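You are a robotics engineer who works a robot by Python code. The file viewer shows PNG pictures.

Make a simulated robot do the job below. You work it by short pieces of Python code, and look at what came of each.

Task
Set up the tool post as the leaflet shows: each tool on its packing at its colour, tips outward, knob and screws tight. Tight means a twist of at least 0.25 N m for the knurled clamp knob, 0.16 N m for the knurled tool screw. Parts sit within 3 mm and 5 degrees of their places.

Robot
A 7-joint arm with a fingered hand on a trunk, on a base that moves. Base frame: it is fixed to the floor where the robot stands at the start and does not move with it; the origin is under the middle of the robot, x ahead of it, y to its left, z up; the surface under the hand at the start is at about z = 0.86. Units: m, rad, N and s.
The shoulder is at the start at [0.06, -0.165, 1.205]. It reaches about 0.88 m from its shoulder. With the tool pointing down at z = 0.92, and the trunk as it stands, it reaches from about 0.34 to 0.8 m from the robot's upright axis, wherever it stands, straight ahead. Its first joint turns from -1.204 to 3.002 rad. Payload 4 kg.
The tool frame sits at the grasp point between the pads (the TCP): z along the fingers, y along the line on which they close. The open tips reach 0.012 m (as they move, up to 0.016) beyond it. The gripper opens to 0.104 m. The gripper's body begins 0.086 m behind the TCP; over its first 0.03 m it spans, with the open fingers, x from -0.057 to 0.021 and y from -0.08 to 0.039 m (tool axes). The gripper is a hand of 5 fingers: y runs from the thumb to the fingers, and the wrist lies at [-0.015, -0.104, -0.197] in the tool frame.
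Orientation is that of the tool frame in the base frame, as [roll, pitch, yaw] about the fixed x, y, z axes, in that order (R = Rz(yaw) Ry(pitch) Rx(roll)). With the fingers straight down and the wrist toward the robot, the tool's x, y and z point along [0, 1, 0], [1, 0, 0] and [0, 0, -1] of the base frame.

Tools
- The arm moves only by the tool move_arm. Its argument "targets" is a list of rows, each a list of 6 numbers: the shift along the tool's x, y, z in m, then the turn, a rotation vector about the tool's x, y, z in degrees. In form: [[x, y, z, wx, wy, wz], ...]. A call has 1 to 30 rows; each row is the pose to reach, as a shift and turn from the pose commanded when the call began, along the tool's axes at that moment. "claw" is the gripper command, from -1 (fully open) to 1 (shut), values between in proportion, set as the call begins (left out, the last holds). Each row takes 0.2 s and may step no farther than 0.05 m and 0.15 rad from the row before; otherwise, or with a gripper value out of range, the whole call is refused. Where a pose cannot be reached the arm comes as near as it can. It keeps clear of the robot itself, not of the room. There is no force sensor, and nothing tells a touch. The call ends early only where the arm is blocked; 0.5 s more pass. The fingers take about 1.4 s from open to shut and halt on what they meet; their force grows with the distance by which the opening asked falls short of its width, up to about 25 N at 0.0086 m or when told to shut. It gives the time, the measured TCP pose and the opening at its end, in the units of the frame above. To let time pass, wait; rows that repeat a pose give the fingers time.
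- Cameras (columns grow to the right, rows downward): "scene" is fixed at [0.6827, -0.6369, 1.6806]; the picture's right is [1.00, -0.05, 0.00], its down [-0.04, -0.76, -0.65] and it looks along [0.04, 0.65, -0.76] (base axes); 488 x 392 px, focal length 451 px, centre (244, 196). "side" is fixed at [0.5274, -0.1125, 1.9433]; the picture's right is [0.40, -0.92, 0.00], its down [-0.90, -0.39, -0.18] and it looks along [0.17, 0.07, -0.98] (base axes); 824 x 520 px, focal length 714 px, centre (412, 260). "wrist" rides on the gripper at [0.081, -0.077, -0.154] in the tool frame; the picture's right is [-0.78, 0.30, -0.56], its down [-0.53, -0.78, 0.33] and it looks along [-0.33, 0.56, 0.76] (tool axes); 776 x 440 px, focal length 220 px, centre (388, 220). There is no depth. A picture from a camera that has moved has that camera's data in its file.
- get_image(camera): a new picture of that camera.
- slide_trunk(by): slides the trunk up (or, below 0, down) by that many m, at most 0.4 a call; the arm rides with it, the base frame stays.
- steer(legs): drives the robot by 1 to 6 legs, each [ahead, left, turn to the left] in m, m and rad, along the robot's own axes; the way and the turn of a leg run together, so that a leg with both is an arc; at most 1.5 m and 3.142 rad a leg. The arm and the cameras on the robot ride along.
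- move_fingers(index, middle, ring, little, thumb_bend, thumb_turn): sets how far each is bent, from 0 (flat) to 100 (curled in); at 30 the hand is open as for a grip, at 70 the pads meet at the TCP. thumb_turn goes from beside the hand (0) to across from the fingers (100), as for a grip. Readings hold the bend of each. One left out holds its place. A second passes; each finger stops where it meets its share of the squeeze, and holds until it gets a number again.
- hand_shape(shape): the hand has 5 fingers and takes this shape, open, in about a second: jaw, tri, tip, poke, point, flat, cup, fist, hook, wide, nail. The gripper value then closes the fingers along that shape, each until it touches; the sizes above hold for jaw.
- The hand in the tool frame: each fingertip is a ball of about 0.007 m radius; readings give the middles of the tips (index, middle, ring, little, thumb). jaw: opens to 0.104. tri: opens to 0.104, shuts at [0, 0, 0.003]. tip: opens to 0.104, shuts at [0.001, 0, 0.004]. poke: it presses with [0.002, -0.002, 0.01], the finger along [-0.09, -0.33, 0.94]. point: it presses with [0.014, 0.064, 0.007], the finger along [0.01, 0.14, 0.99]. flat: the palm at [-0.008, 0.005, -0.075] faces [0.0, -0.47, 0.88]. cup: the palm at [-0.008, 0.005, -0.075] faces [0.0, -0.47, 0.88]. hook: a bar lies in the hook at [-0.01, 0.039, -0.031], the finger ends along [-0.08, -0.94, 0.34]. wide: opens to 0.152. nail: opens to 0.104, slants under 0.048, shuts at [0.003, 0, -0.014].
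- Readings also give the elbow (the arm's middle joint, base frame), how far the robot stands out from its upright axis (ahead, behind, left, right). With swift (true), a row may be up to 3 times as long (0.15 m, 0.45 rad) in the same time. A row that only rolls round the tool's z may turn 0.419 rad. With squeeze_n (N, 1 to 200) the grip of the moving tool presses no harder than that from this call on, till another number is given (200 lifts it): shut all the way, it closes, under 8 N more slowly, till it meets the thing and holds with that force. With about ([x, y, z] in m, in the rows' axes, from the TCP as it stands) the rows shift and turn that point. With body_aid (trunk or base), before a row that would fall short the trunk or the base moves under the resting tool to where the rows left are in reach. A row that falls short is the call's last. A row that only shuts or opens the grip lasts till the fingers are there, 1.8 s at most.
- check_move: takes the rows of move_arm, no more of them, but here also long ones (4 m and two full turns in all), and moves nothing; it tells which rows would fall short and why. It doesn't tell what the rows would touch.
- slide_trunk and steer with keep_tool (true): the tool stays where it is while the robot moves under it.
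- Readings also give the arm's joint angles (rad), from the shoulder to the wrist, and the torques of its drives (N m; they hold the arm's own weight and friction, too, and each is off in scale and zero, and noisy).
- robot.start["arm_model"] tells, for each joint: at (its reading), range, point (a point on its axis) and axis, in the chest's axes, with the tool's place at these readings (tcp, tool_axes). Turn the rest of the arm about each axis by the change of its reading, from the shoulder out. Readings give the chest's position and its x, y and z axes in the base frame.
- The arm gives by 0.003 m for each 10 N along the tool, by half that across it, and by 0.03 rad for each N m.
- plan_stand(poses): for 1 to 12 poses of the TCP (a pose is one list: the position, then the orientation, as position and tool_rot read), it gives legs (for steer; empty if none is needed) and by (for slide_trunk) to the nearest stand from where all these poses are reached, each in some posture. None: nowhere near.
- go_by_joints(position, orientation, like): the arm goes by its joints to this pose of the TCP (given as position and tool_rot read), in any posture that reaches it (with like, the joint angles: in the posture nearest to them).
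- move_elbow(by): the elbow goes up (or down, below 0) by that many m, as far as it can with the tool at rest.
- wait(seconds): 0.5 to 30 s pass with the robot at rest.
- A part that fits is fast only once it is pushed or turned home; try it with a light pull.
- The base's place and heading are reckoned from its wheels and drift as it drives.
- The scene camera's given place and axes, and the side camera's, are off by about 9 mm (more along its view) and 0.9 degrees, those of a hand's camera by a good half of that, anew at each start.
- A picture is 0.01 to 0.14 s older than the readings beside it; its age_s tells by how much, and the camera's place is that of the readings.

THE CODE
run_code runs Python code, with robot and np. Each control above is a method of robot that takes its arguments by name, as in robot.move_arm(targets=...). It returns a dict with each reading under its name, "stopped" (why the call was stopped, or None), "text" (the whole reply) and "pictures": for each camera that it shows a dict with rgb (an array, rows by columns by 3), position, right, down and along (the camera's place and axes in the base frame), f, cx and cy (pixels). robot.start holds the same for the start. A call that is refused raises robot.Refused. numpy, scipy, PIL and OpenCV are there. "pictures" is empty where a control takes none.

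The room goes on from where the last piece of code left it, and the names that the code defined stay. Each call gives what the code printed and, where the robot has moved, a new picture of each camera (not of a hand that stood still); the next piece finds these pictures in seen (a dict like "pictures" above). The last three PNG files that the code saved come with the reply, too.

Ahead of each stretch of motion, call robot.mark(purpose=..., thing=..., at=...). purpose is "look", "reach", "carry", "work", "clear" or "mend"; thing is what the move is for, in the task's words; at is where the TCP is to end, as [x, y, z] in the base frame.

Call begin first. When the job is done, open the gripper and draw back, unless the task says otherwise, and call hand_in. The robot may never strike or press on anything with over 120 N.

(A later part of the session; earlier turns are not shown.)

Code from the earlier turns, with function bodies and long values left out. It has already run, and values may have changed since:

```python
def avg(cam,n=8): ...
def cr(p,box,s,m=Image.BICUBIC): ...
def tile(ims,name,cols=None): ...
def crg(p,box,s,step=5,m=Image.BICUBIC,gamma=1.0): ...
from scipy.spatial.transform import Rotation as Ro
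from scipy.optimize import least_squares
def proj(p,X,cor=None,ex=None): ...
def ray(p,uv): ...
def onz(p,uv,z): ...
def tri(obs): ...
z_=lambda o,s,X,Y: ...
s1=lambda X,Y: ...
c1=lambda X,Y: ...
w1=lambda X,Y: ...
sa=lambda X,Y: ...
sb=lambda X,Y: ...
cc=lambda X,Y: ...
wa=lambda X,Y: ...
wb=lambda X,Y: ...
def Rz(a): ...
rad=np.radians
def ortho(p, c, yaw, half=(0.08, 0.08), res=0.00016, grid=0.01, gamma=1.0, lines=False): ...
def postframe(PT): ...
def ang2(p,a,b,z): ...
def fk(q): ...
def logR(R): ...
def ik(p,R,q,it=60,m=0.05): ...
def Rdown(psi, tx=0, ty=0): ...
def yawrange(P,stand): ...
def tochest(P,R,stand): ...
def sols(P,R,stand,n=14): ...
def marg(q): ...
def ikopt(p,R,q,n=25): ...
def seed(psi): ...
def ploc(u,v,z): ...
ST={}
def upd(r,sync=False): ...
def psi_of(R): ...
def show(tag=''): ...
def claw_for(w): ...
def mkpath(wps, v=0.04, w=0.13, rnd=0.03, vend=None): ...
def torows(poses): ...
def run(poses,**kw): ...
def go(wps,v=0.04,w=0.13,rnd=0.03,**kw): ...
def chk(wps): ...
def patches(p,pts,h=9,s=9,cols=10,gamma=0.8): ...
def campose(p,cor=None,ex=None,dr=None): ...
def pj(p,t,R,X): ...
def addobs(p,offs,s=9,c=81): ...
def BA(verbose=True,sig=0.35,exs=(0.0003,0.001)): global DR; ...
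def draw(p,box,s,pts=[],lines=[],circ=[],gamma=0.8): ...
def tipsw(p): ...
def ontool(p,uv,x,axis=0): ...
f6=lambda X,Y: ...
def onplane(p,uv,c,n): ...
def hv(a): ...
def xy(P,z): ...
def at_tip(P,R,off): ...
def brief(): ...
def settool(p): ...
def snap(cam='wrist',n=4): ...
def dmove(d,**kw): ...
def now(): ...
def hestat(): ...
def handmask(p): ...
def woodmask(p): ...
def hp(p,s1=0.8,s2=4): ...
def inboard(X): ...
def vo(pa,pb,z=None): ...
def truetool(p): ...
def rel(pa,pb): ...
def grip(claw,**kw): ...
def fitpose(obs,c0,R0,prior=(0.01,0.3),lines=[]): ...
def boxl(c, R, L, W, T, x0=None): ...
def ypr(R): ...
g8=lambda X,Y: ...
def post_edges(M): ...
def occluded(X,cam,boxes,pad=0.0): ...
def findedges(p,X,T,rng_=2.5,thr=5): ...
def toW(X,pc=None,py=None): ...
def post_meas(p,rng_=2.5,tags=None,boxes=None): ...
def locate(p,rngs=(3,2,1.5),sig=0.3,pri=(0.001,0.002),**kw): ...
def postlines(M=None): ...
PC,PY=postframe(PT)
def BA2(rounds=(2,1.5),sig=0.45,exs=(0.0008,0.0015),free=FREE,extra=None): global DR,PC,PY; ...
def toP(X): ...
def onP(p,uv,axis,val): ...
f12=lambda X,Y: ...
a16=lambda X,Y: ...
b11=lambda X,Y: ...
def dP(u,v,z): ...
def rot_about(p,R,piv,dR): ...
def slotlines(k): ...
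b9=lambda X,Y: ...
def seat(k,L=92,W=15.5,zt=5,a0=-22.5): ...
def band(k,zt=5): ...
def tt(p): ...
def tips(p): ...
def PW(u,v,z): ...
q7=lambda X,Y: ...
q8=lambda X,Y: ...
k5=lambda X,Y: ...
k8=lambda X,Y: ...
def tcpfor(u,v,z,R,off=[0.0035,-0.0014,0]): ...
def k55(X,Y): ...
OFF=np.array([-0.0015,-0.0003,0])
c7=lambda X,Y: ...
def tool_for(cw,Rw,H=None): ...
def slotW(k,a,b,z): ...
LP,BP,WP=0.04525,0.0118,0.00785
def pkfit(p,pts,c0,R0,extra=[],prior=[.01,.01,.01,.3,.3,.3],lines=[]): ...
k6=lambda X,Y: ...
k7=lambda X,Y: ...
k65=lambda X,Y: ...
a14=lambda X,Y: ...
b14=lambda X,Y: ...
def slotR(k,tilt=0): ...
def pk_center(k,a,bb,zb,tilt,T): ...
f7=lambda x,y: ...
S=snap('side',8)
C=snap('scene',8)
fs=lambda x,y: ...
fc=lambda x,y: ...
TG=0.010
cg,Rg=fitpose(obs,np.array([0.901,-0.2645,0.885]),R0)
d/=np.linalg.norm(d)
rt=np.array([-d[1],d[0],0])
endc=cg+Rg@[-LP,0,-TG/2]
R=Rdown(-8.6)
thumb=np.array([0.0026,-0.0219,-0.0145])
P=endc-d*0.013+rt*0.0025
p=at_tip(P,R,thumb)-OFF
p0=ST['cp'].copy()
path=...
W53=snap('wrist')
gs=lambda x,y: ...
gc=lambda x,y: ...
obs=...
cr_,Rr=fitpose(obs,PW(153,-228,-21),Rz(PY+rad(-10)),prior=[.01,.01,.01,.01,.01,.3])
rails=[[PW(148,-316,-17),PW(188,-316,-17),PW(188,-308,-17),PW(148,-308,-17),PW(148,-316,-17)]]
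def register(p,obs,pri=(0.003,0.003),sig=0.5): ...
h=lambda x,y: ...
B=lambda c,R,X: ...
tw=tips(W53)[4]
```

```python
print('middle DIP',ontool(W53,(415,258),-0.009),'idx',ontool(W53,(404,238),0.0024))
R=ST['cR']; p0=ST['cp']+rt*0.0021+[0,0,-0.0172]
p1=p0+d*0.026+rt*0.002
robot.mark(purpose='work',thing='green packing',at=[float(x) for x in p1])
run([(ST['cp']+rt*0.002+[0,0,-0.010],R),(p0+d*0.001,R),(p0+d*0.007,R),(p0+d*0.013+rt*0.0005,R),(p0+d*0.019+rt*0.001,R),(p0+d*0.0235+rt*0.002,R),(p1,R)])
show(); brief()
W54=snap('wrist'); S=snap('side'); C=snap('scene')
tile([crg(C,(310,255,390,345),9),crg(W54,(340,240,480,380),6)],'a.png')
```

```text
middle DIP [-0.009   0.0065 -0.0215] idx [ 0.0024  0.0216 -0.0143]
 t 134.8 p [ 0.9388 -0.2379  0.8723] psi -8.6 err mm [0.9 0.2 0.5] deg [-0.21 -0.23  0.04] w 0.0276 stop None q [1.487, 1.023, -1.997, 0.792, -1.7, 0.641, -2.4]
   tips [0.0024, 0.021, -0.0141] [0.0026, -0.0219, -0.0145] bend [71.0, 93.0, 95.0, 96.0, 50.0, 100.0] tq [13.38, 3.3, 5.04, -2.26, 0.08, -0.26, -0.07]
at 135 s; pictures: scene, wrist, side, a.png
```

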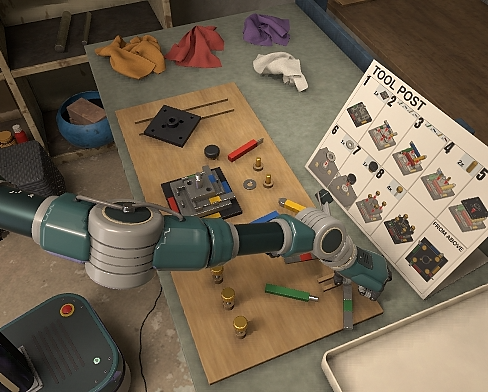

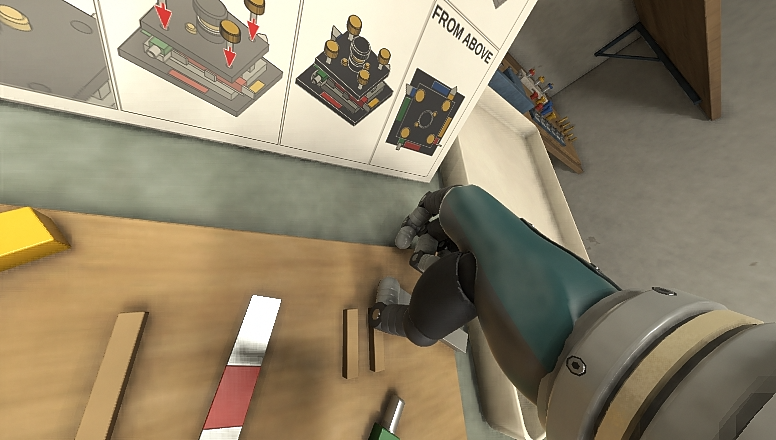

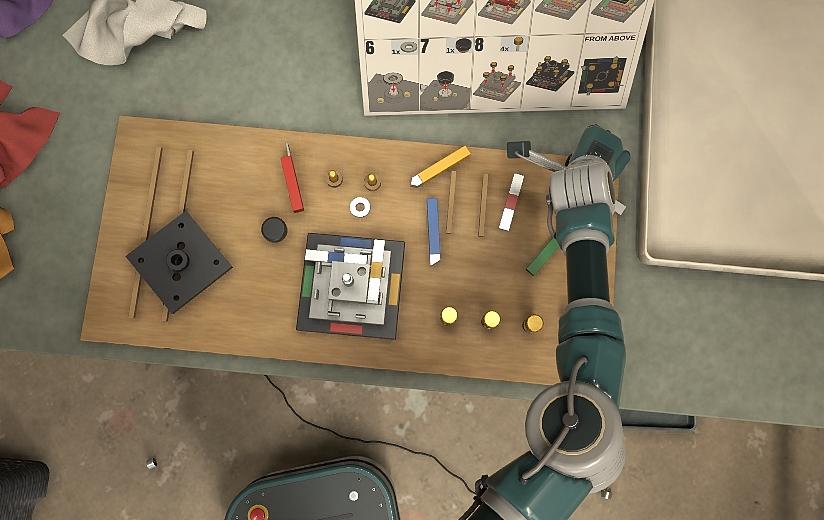

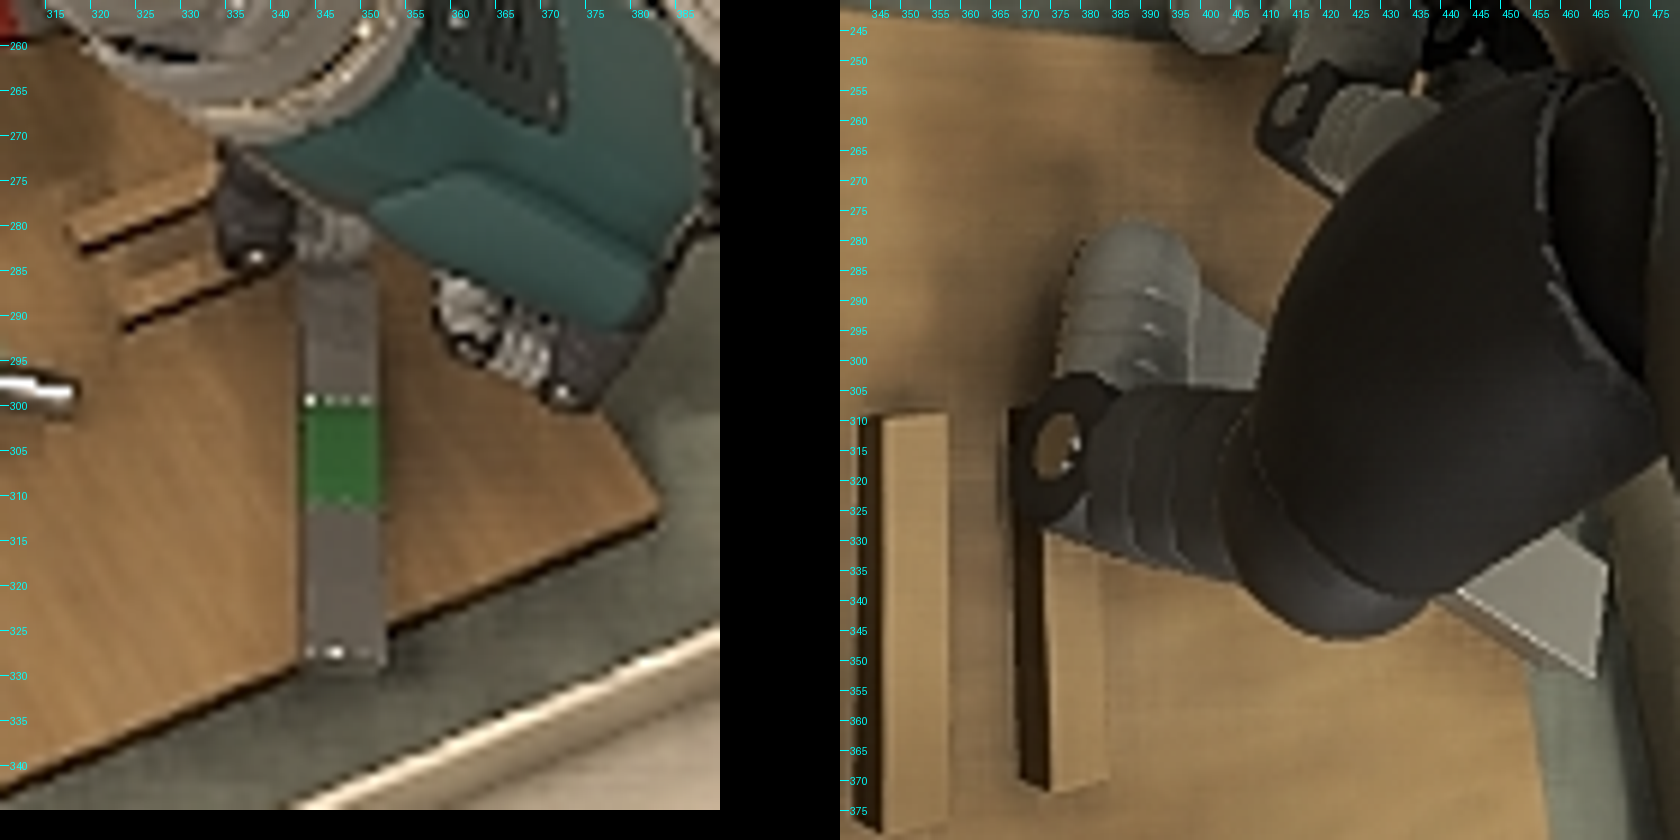

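```python
fc=lambda x,y:(310+x/9,255+y/9); fw=lambda x,y:(340+(x-840)/6,240+y/6)
W54['ex']=W53['ex'].copy()
tile([crg(S,(590,115,650,225),9),crg(W54,(200,280,400,440),5)],'a.png')
obs=[(C,[LP,-WP,0],fc(303,653)),(C,[LP,WP,0],fc(385,651)),(C,[-BP,-WP,0],fc(301,401)),(C,[-BP,WP,0],fc(379,399)),(C,[BP,-WP,0],fc(302,504)),(C,[BP,WP,0],fc(381,502))]
cg2,Rg2=fitpose(obs,PW(170,-363,-13.5),Rz(rad(-97)),prior=[.01,.01,.0003,.005,.005,.3])
print(toP(cg2),ypr(Rg2))
for uv in ((372,298),(362,293)): print([np.round(ontool(C,uv,x)*1000,1) for x in (-0.04,-0.045,-0.05)])
```

```text
res [ 0.5 -0.5 -0.   0.7  0.  -0.5 -0.4  0.6  0.2 -0.7 -0.2  0.5] sd mm [0.4 0.4 0.3] deg [0.3 0.3 0.7]
[ 173.6816 -362.0928  -13.4977] [-102.23    0.01    0.06]
[array([-40. ,  11.1, -29.5]), array([-45. ,   8.6, -38.8]), array([-50. ,   6. , -48.1])]
[array([-40. , -10.9, -46.8]), array([-45. , -13.2, -55.9]), array([-50. , -15.5, -64.9])]
at 135 s; pictures: a.png
```

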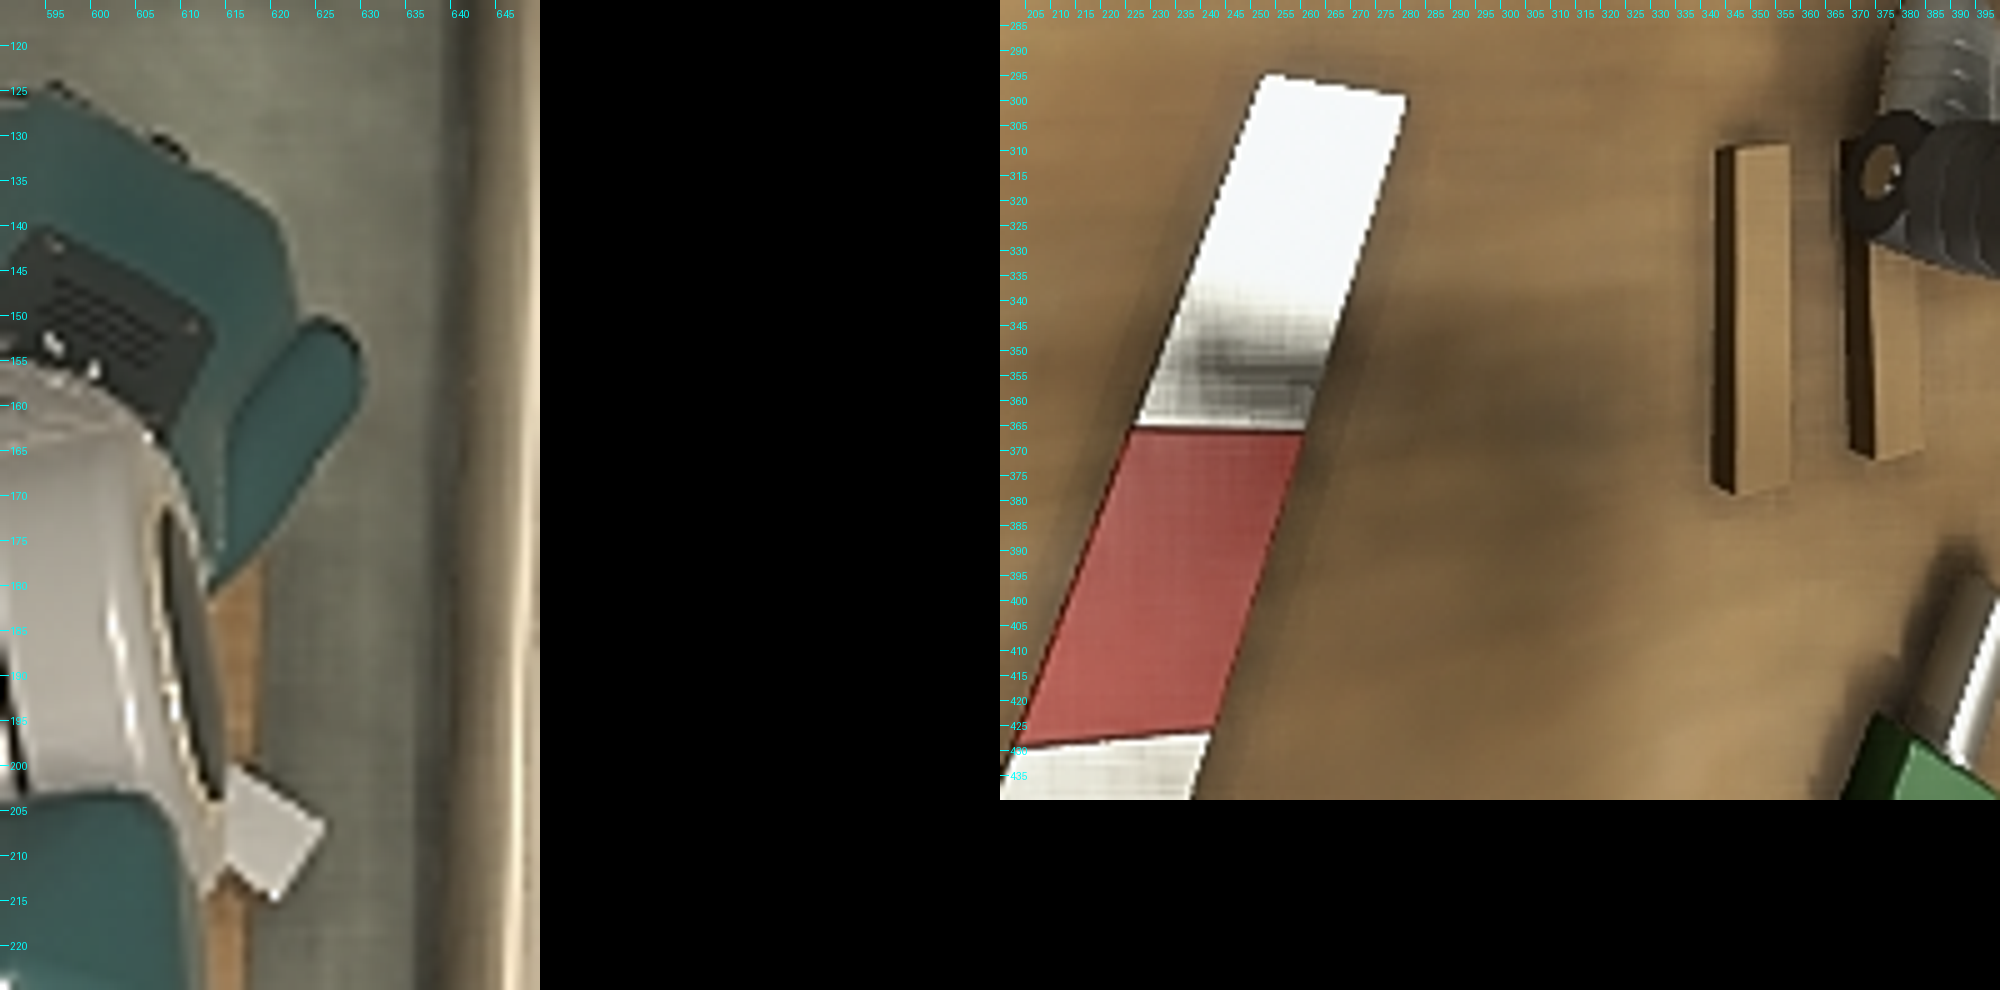

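```python
h=lambda x,y:(200+(x-1000)/5,280+y/5)
obs+= [(S,[LP,WP,0],(590+327/9,115+825/9)),(S,[LP,-WP,0],(590+276/9,115+902/9))]
cg2,Rg2=fitpose(obs,PW(170,-363,-13.5),Rz(rad(-100)),prior=[.01,.01,.0003,.005,.005,.3]); print(toP(cg2),ypr(Rg2))
register(W54,[(B(cr_,Rr,[LP,WP,0]),h(1263,74)),(B(cr_,Rr,[LP,-WP,0]),h(1409,97)),(B(cr_,Rr,[BP,WP,0]),h(1134,427)),(B(cr_,Rr,[BP,-WP,0]),h(1305,431)),(B(cr_,Rr,[-BP,WP,0]),h(1013,749)),(B(cr_,Rr,[-BP,-WP,0]),h(1213,731)),
 (PW(148,-308,-17),h(1875,461)),(B(cg2,Rg2,[LP,-WP,0]),fw(1593,679)),(B(cg2,Rg2,[LP,WP,0]),fw(1609,567))])
tp,tR=tt(W54); OF2=tp-ST['cp']
print('rim',onP(S,(645.3,200),2,3))
psi=ypr(Rg2)[0]+90
R=Rdown(psi,0,-5); print(R[:,0],psi)
P=cg2+Rg2@[0.0150,0,0]; P[2]=PC[2]-0.0235+0.0068
mid=np.array([0.0026,-0.0008,-0.0142])
pg=at_tip(P,R,mid)-OF2; print(pg)
robot.mark(purpose='reach',thing='green packing',at=[float(x) for x in pg])
p0=ST['cp'].copy()
go([(p0-d*0.002+[0,0,0.016],ST['cR']),(pg+[0,0,0.024],R),(pg+[0,0,0.016],R)],v=0.025,rnd=0.01); show(); brief()
W55=snap('wrist'); W55['ex']=W54['ex'].copy()
tile([draw(W55,(300,190,460,320),8,lines=boxl(cg2,Rg2,2*LP,2*WP,TG)+boxl(cg2,Rg2,2*BP,2*WP,TG)[:1])],'a.png')
```

```text
res [ 0.8 -0.4  0.3  0.7 -0.  -0.5 -0.4  0.5  0.3 -0.6 -0.1  0.4 -0.4  0.4 -0.   0.2] sd mm [0.4 0.3 0.3] deg [0.3 0.3 0.6]
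[ 173.7274 -362.1554  -13.4279] [-101.5    -0.04    0.07]
  reg res [-0.2 -0.1 -0.  -0.1 -0.6  0.4  0.2  0.3  0.2 -0.3  0.5 -0.4 -0.8  0.3  0.6  0.2  0.2 -0.2] ex [-1.5  2.2 -3.5 -0.1  3.1 -1. ]
true [ 0.934  -0.2371  0.8731] psi -8.68 true-cmd mm [-3.9  1.   1.3] deg [-0.36 -0.39  0.08]
rim [ 168.2836 -429.7955    3.    ]
[ 0.1986  0.9762 -0.0872] -11.5
[ 0.9008 -0.3003  0.8662]
 t 136.1 p [ 0.8999 -0.3     0.8815] psi -11.6 err mm [-0.9  0.3 -0.7] deg [-0.02  0.02  0.12] w 0.0275 stop None q [1.583, 1.206, -2.053, 1.03, -1.922, 0.728, -2.244]
   tips [0.0024, 0.021, -0.0141] [0.0021, -0.0219, -0.0139] bend [71.0, 93.0, 95.0, 96.0, 50.0, 100.0] tq [10.93, 0.54, 6.48, -1.98, 0.12, -0.5, -0.04]
at 136 s; pictures: scene, wrist, side, a.png
```

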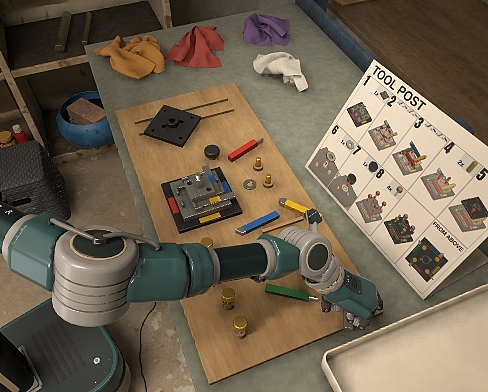

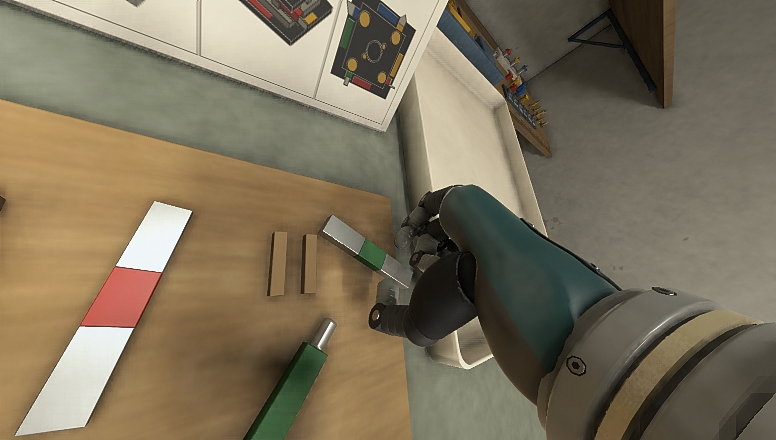

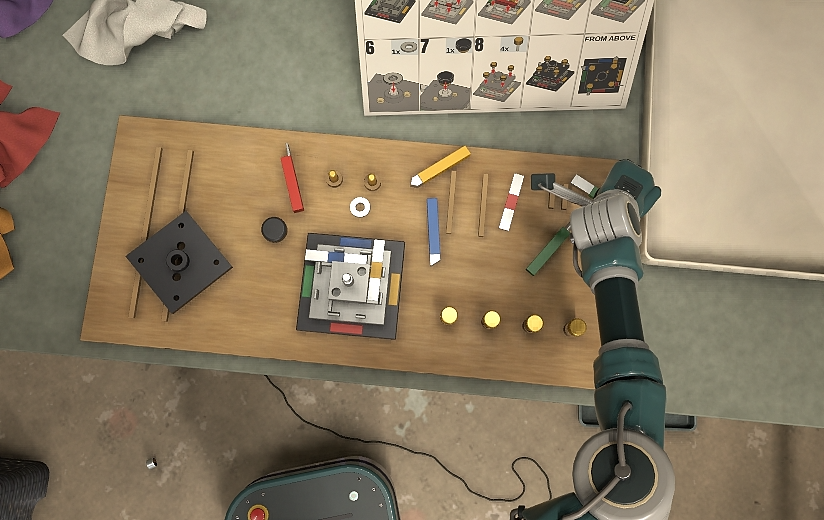

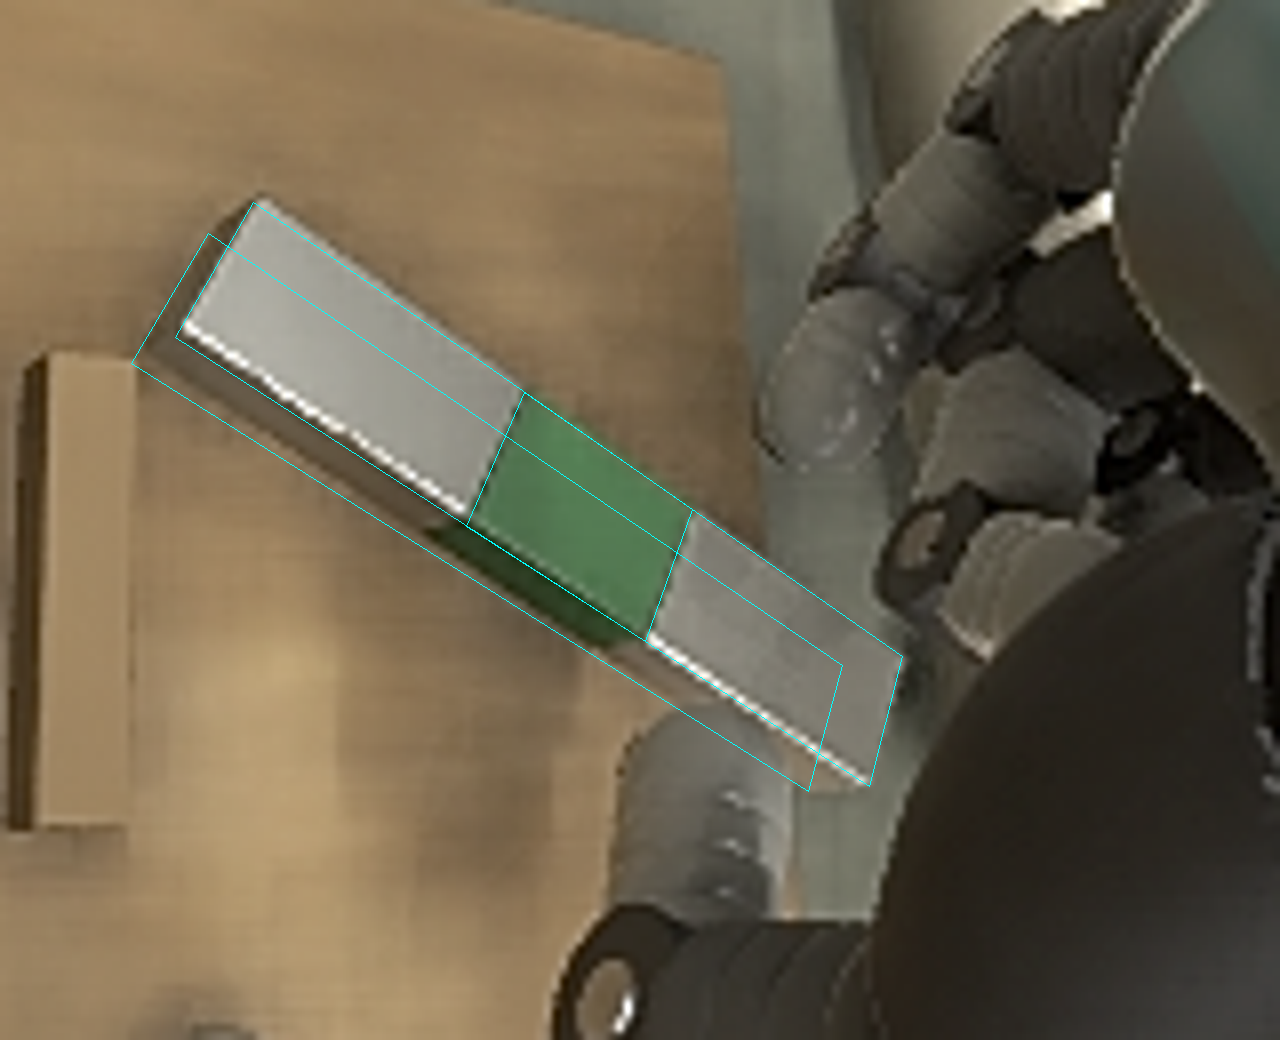

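```python
f8=lambda x,y:(300+x/8,190+y/8)
cg3,Rg3=pkfit(W55,{k:f8(*v) for k,v in dict(bL=(260,196),bR=(183,329),tL=(903,657),tR=(869,785)).items()}|{'1L':f8(527,391),'1R':f8(467,520),'2L':f8(696,511),'2R':f8(648,639)},cg2,Rg2,prior=[.005,.005,.003,.005,.005,.1])
tp,tR=tt(W55)
tw=tips(W55); print('tips in bar frame',np.round((tw-cg3)@Rg3*1000,1))
print(W55['tips'])
for x in (-0.004,-0.007,-0.01): print(np.round(ontool(W55,f8(922,545),x)*1000,1))
```

```text
res [ 0.1  0.1 -0.1  0.1  0.   0.1 -0.   0.2  0.1 -0.3  0.3  0.1 -0.2 -0.4 -0.1  0. ] sd mm [0.3 0.4 0.6] deg [0.3 0.3 0.2]
  centre [ 174.1 -362.7  -13.7] ypr [-102.2    -0.06    0.06] butt [ 196.1 -323.1  -13.8] tail [ 152.1 -402.2  -13.7] | tool: centre [18.2  0.9 -3. ] axis [-0.996 -0.01   0.091]
true [ 0.8957 -0.2989  0.8831] psi -11.63 true-cmd mm [-5.   1.3  0.9] deg [-0.19 -0.28  0.15]
tips in bar frame [[ 14.5  20.2  12.5]
 [ 23.3  -5.2  47.7]
 [ 38.2  -7.6  55.3]
 [ 49.5  -7.8  63.9]
 [ 15.3 -22.7  12.2]]
[[ 0.0024  0.021  -0.0141]
 [-0.0093 -0.0044 -0.0484]
 [-0.0248 -0.0069 -0.0546]
 [-0.0368 -0.0072 -0.0622]
 [ 0.0021 -0.0219 -0.0139]]
[ -4.    0.3 -29.8]
[ -7.    2.9 -25.6]
[-10.    5.5 -21.3]
at 136 s; pictures: none, as the robot has not moved
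```

```python
R=Rdown(-12.1,0,-5); ey=Rg3[:,1]
pg=ST['cp']+ey*0.002+Rg3[:,0]*0.0003+[0,0,-0.0162]
robot.mark(purpose='reach',thing='green packing',at=[float(x) for x in pg])
run([(pg+[0,0,0.009],R),(pg+[0,0,0.003],R),(pg,R)]); show(); brief()
run([(pg,R)]*6,claw=1,squeeze_n=20); show(); brief()
robot.mark(purpose='carry',thing='green packing',at=[float(x) for x in pg+[0,0,0.016]])
run([(pg+[0,0,z],R) for z in (0.003,0.008,0.013,0.016)]); show(); brief()
W56=snap('wrist'); W56['ex']=W54['ex'].copy()
tile([draw(W56,(300,190,460,320),8)],'a.png')
```

```text
t 137.0 p [ 0.9025 -0.3008  0.866 ] psi -12.1 err mm [-0.2  0.2 -0. ] deg [-0.02 -0.1   0.03] w 0.0275 stop None q [1.538, 1.178, -2.053, 0.983, -1.901, 0.695, -2.238]
   tips [0.0024, 0.021, -0.0141] [0.0021, -0.0219, -0.0139] bend [71.0, 93.0, 95.0, 96.0, 50.0, 100.0] tq [10.81, 0.85, 6.37, -2.09, 0.08, -0.56, 0.0]
 t 139.6 p [ 0.9024 -0.302   0.8678] psi -12.1 err mm [-0.3 -1.   1.8] deg [-0.09 -0.21  0.03] w 0.0097 stop None q [1.539, 1.178, -2.053, 0.983, -1.902, 0.695, -2.238]
   tips [0.0051, 0.0113, -0.0132] [0.0038, -0.014, -0.0146] bend [74.0, 100.0, 100.0, 100.0, 50.0, 100.0] tq [11.12, 1.25, 6.39, -1.47, 0.24, -0.55, 0.04]
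 t 140.8 p [ 0.901  -0.301   0.8819] psi -12.1 err mm [-1.7  0.  -0.1] deg [-0.09 -0.21  0.03] w 0.0097 stop None q [1.604, 1.19, -2.096, 1.012, -1.895, 0.717, -2.241]
   tips [0.0051, 0.0113, -0.0132] [0.0038, -0.014, -0.0146] bend [74.0, 100.0, 100.0, 100.0, 50.0, 100.0] tq [12.14, 1.75, 7.07, -1.88, -0.02, -0.45, 0.02]
at 141 s; pictures: scene, wrist, side, a.png
```

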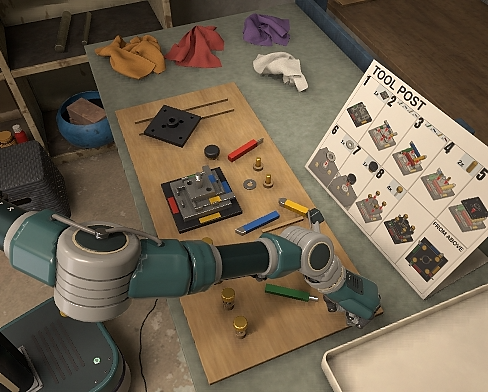

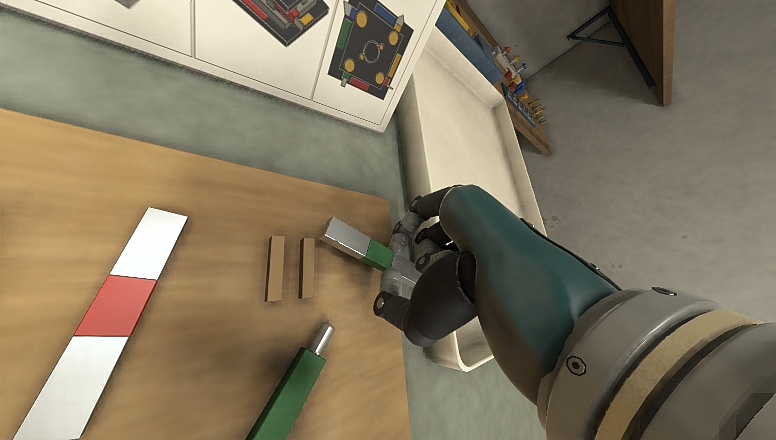

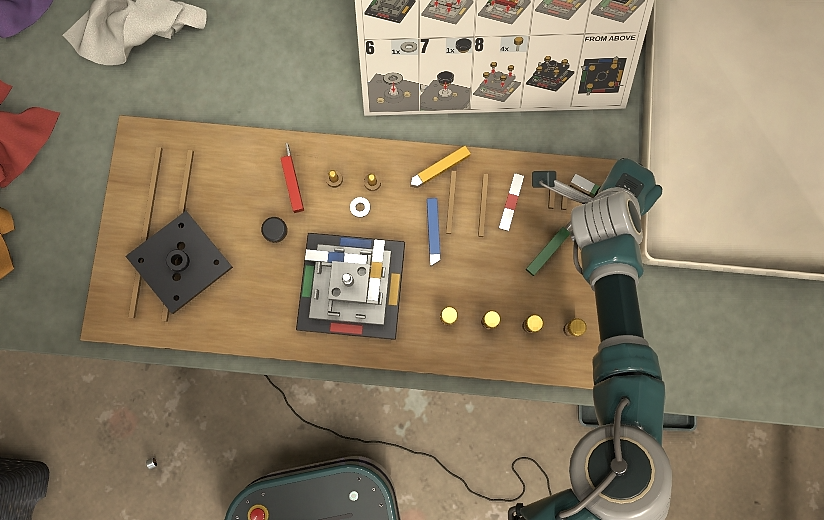

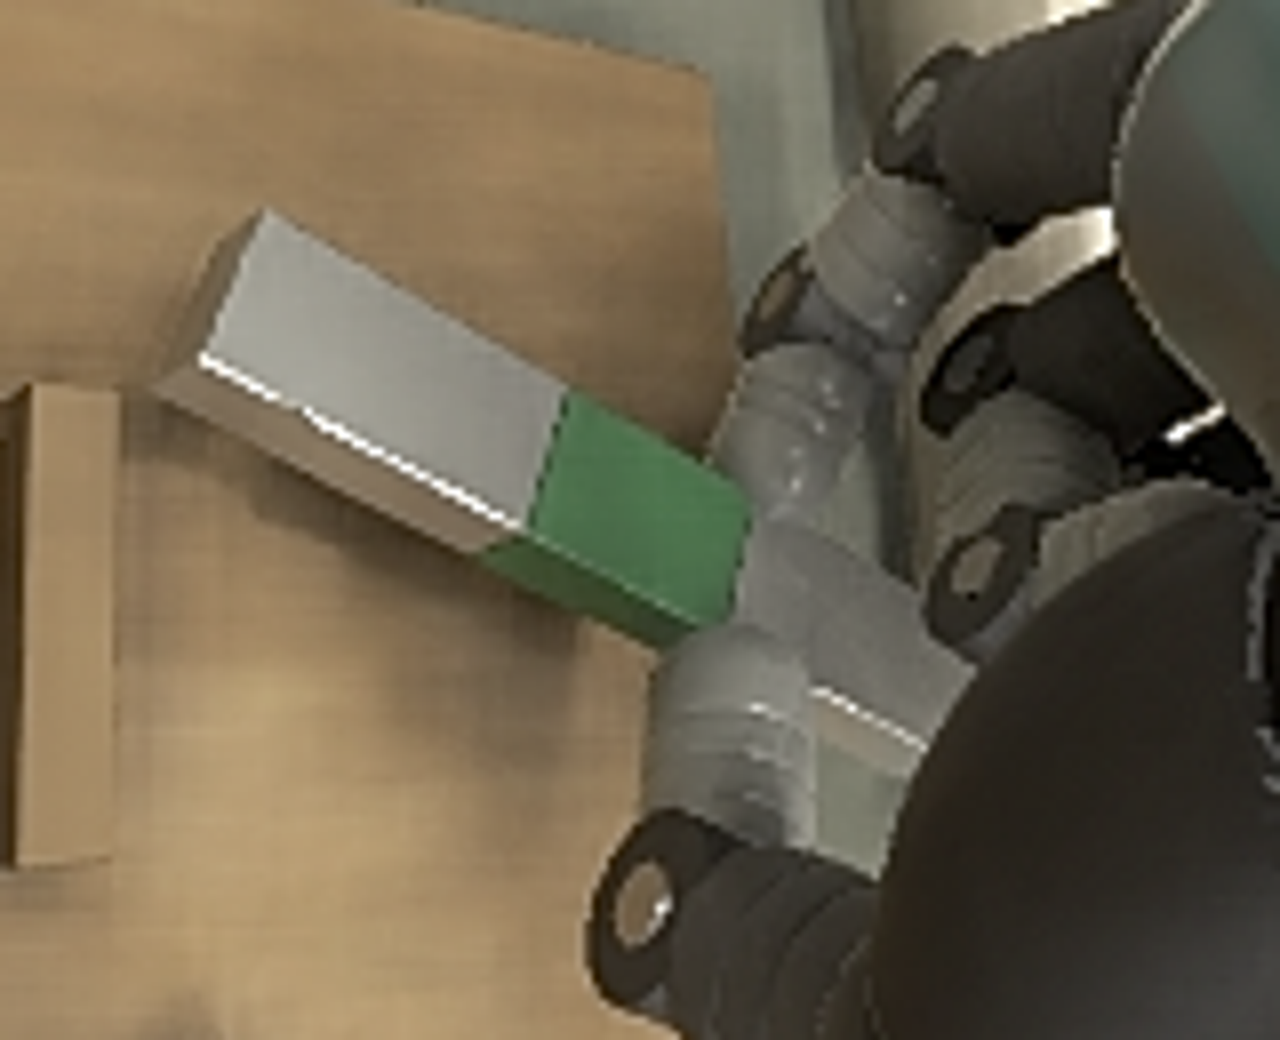

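```python
pk={k:f8(*v) for k,v in {'bL':(268,207),'bR':(199,358),'1L':(569,390),'1R':(522,531),'2L':(753,503),'2R':(724,637)}.items() if k!='2R'}
cg4,Rg4=pkfit(W56,pk,cg3+[0,0,0.016],Rg3,prior=[.005,.005,.003,.05,.1,.1],lines=[(W56,[0,-WP,0],[LP,-WP,0],f8(880,722)),(W56,[0,WP,0],[LP,WP,0],f8(900,590))])
tp,tR=tt(W56); print('tips in bar frame',np.round((tips(W56)-cg4)@Rg4*1000,1)[[0,4]])
```

```text
res [-0.   0.3  0.  -0.3 -0.1 -0.1  0.1  0.3  0.1 -0.5 -0.7  0.4] sd mm [0.4 0.6 1. ] deg [1.4 1.1 0.6]
  centre [ 173.1 -361.7   -0.4] ypr [-98.74  -2.79  -3.67] butt [ 192.6 -320.9   -2.6] tail [ 153.5 -402.4    1.8] | tool: centre [ 17.8  -2.  -15.2] axis [-0.997  0.059  0.044]
true [ 0.897  -0.2996  0.8843] psi -12.10 true-cmd mm [-5.7  1.4  2.3] deg [-0.14 -0.31  0.01]
tips in bar frame [[ 13.6  12.5  -0.6]
 [ 13.3 -12.8  -0.8]]
at 141 s; pictures: none, as the robot has not moved
```

```python
HOLD=(tR.T@(cg4-tp), tR.T@Rg4@Ro.from_rotvec([rad(2.0),0,0]).as_matrix())
cw,Rw=pk_center(1,36.6,-19.5,2+16,9,TG)
p,R=tool_for(cw,Rw); OFF=np.array([-0.001,-0.001,0.0005]); p=p-OFF
print(toP(p),psi_of(R),R[:,2])
robot.mark(purpose='carry',thing='green packing',at=[float(x) for x in p])
p0=ST['cp'].copy()
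ok=go([(p0+[-0.005,0.012,0.06],ST['cR']),(PW(40,-80,95),Rdown(-60,0,-8)),(p+[0,0,0.07],R),(p,R)],v=0.04,rnd=0.03)
show(); brief()
W57=snap('wrist'); locate(W57,pri=(0.001,0.0015)); tp,tR=tt(W57)
tile([draw(W57,(280,190,460,330),7,lines=boxl(tp+tR@HOLD[0],tR@HOLD[1],2*LP,2*WP,TG)[:1]+slotlines(1))],'a.png')
```

```text
[-42.9779  35.9825  23.2018] -76.18714909449459 [-0.1835 -0.0829 -0.9795]
 t 144.9 p [0.5758 0.0375 0.9214] psi -76.4 err mm [-1.1  0.1  0.1] deg [0.29 0.   0.14] w 0.0092 stop None q [1.799, 0.492, -2.187, 1.609, -1.351, 1.772, -0.29]
   tips [0.0053, 0.0108, -0.0125] [0.0035, -0.0139, -0.0149] bend [74.0, 100.0, 100.0, 100.0, 50.0, 100.0] tq [15.45, 0.65, 6.82, -1.51, 0.33, 0.61, -0.01]
  locate n 246 med 0.18 ex [-1.   0.5  0.2  0.4  7.1 -0.1]
true [0.576  0.0374 0.9228] psi -76.31 true-cmd mm [-0.9 -0.   1.4] deg [-0.06 -0.3   0.14]
at 145 s; pictures: scene, wrist, side, a.png
```

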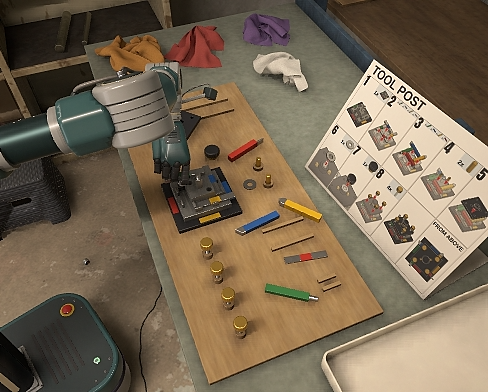

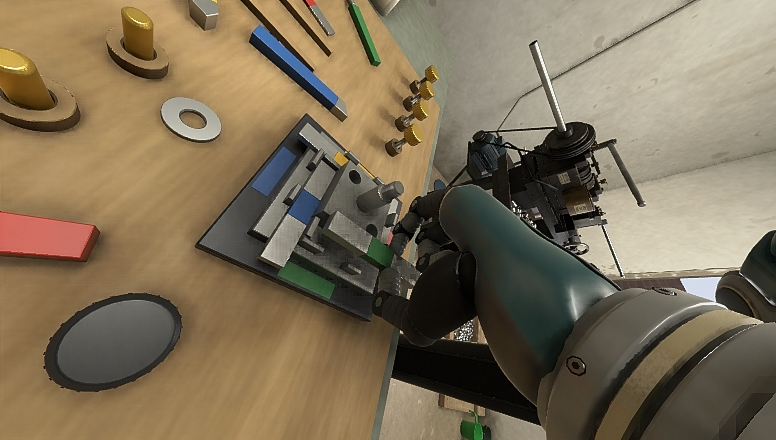

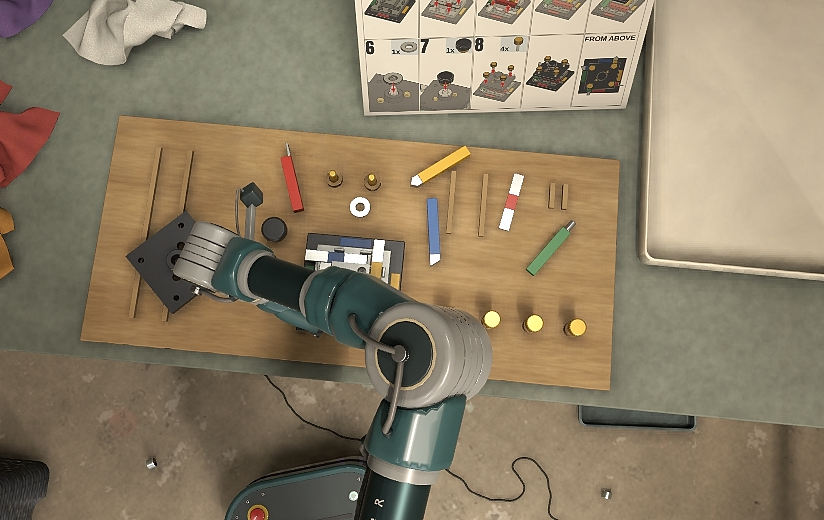

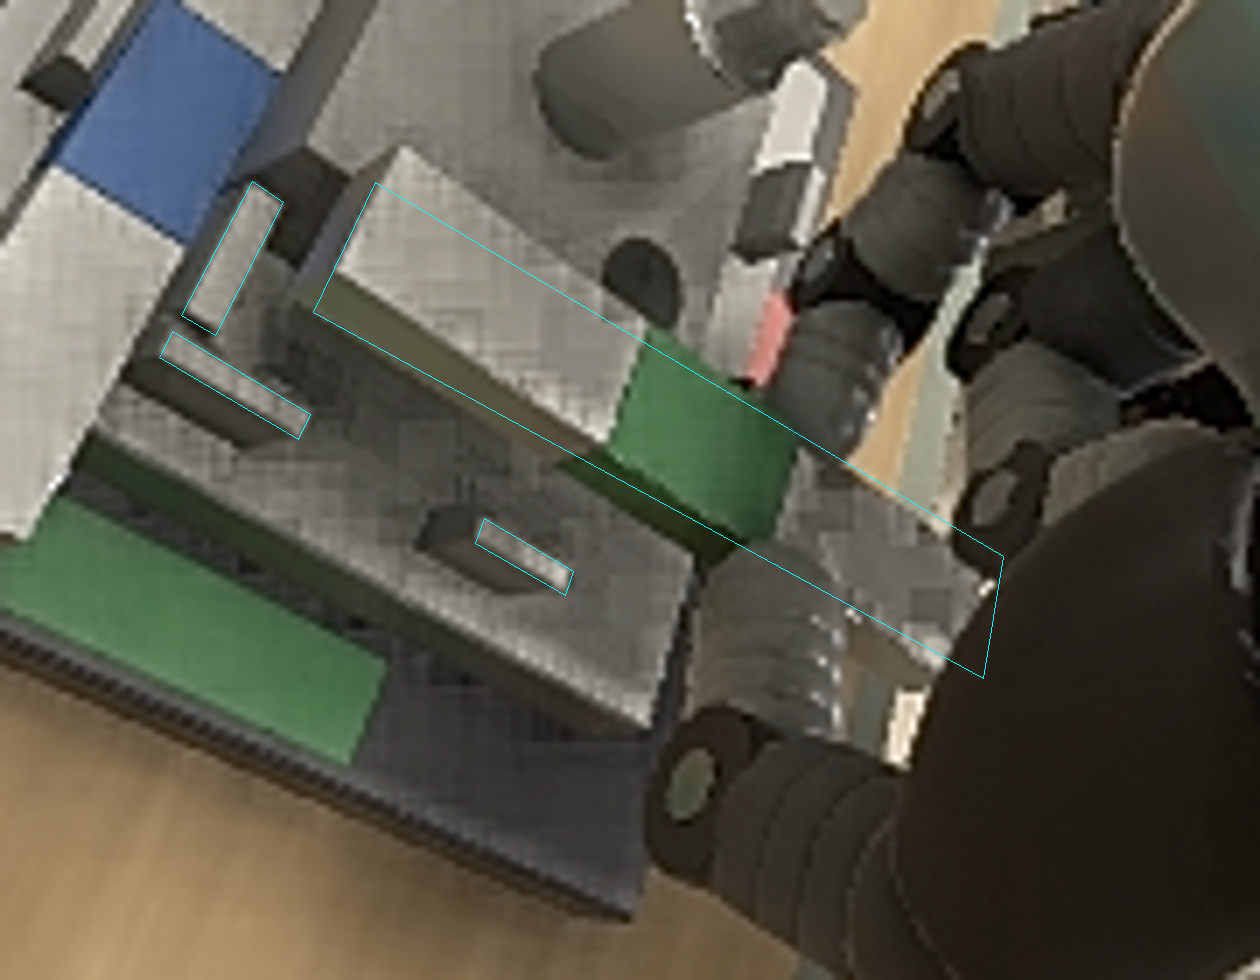

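```python
pk={k:f7(*v) for k,v in {'bL':(405,146),'bR':(338,268),'1L':(653,327),'1R':(608,446),'2L':(801,447)}.items()}
def pkfit2(p,pts,c0,R0,T,bot={},prior=[.002,.002,.002,.08,.1,.1],lines=[],more=[]):
    keys={'bL':[-LP,WP,0],'bR':[-LP,-WP,0],'1L':[-BP,WP,0],'1R':[-BP,-WP,0],'2L':[BP,WP,0],'2R':[BP,-WP,0],'tL':[LP,WP,0],'tR':[LP,-WP,0]}
    obs=[(p,keys[k],uv) for k,uv in pts.items()]+[(p,np.array(keys[k])-[0,0,T],uv) for k,uv in bot.items()]+[(q,keys[k],uv) for q,k,uv in more]
    c,R=fitpose(obs,c0,R0,prior=prior,lines=lines); tp,tR=truetool(p)
    print('  centre',np.round(toP(c),1),'ypr',ypr(R),'butt',np.round(toP(c+R@[-LP,0,0]),1),'buttbot',np.round(toP(c+R@[-LP,0,-T]),1),'tail',np.round(toP(c+R@[LP,0,0]),1),'| tool: centre',np.round(tR.T@(c-tp)*1000,1),'axis',np.round(tR.T@R[:,0],3))
    print('  tips in bar frame',np.round((tips(p)-c)@R*1000,1)[[0,4]].tolist())
    return c,R
c5,R5=pkfit2(W57,pk,tp+tR@HOLD[0],tR@HOLD[1],TG,bot={'bR':f7(294,301),'1R':f7(556,463)},lines=[(W57,[0,-WP,0],[LP,-WP,0],f7(935,660)),(W57,[0,WP,0],[LP,WP,0],f7(930,528))])
S=snap('side'); C=snap('scene')
tile([draw(C,(165,155,235,225),12,lines=boxl(c5,R5,2*LP,2*WP,TG)[:1]),draw(W57,(300,200,440,300),7,lines=boxl(c5,R5,2*LP,2*WP,TG))],'a.png')
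```

```text
res [-0.   0.5  0.2 -0.2 -0.2  0.  -0.1 -0.   0.6 -1.4  0.1 -0.2 -0.2  0.9 -0.7  0.1] sd mm [0.3 0.5 0.7] deg [1.2 0.9 0.6]
  centre [-23.4  36.3  36.3] ypr [-167.38   -7.69   -2.62] butt [21.3 33.  30.3] buttbot [20.  33.5 20.4] tail [-68.1  39.6  42.4] | tool: centre [ 17.6  -0.7 -15.6] axis [-0.997 -0.013  0.069]
  tips in bar frame [[12.3, 11.8, -1.2], [14.3, -13.0, -0.9]]
at 145 s; pictures: a.png
```

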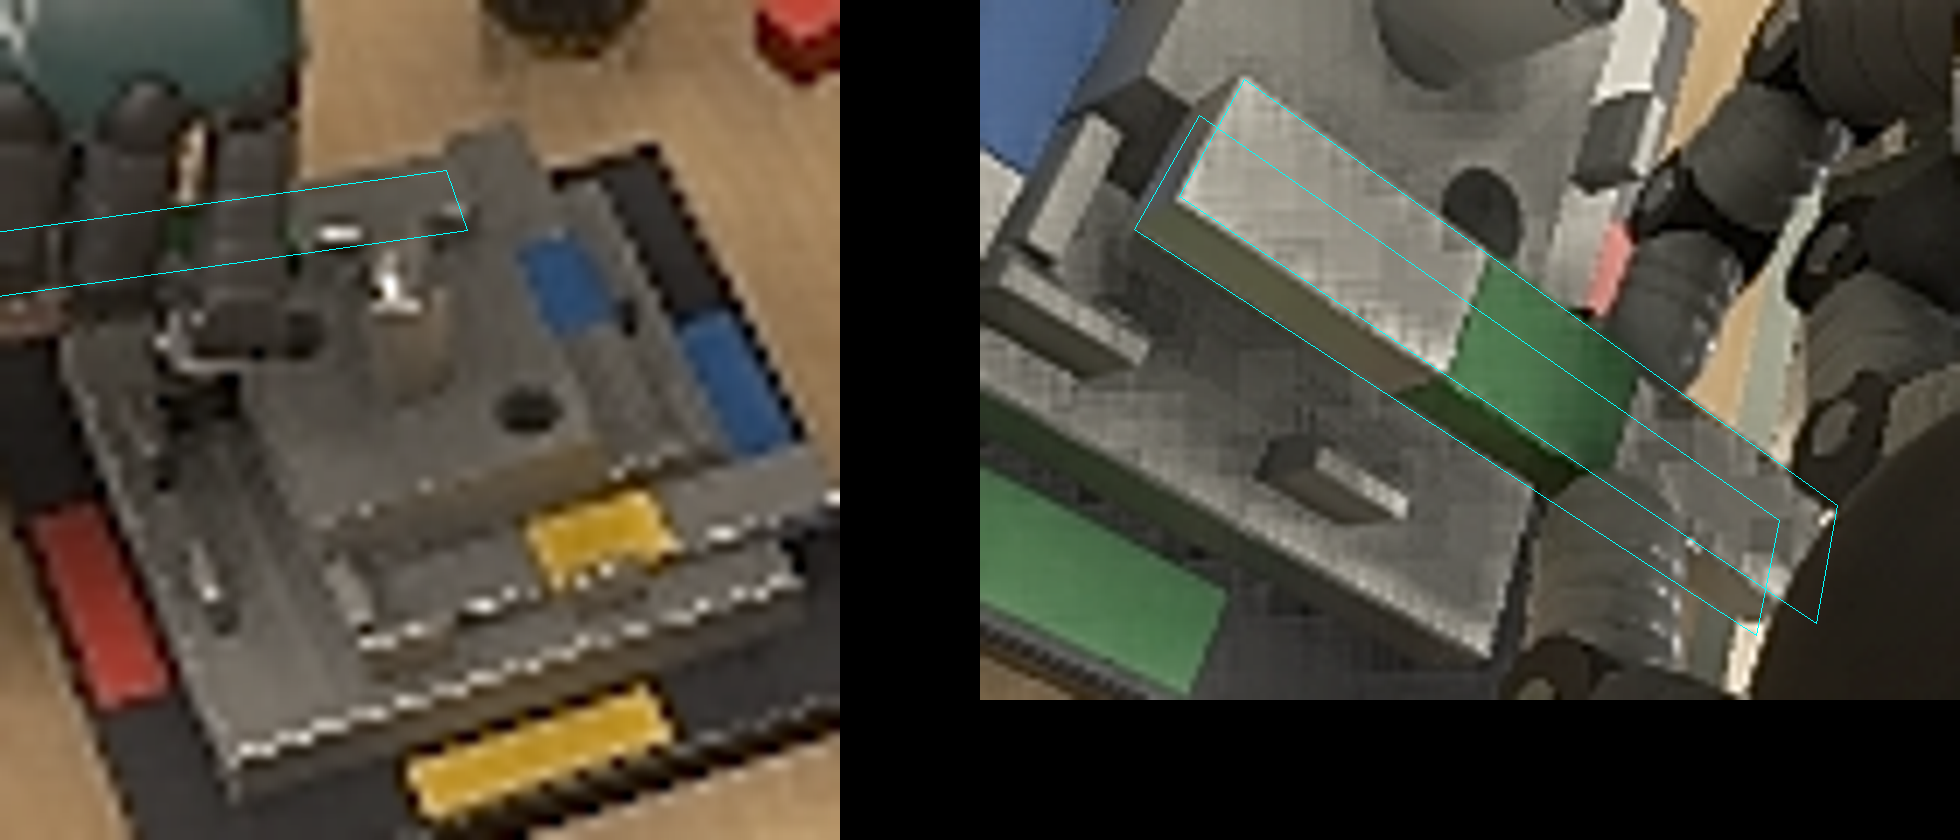

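```python
tile([crg(W57,(315,200,375,270),14,gamma=0.8),crg(W57,(365,225,435,295),14,gamma=0.7)],'a.png')
for z in (28,30,32,34,36): 
    a_,b_=onP(W57,pk['bL'],2,z),onP(W57,pk['bR'],2,z); print(z,a_,b_,np.linalg.norm(a_-b_))
```

```text
28 [19.9893 23.571  28.    ] [20.9111 39.6162 28.    ] 16.07159402774502
30 [20.832  24.8945 30.    ] [21.7395 40.6901 30.    ] 15.821664513761657
32 [21.6747 26.218  32.    ] [22.5678 41.7641 32.    ] 15.571734999778307
34 [22.5174 27.5415 34.    ] [23.3962 42.8381 34.    ] 15.32180548579496
36 [23.3601 28.865  36.    ] [24.2246 43.912  36.    ] 15.071875971811595
at 145 s; pictures: a.png
```

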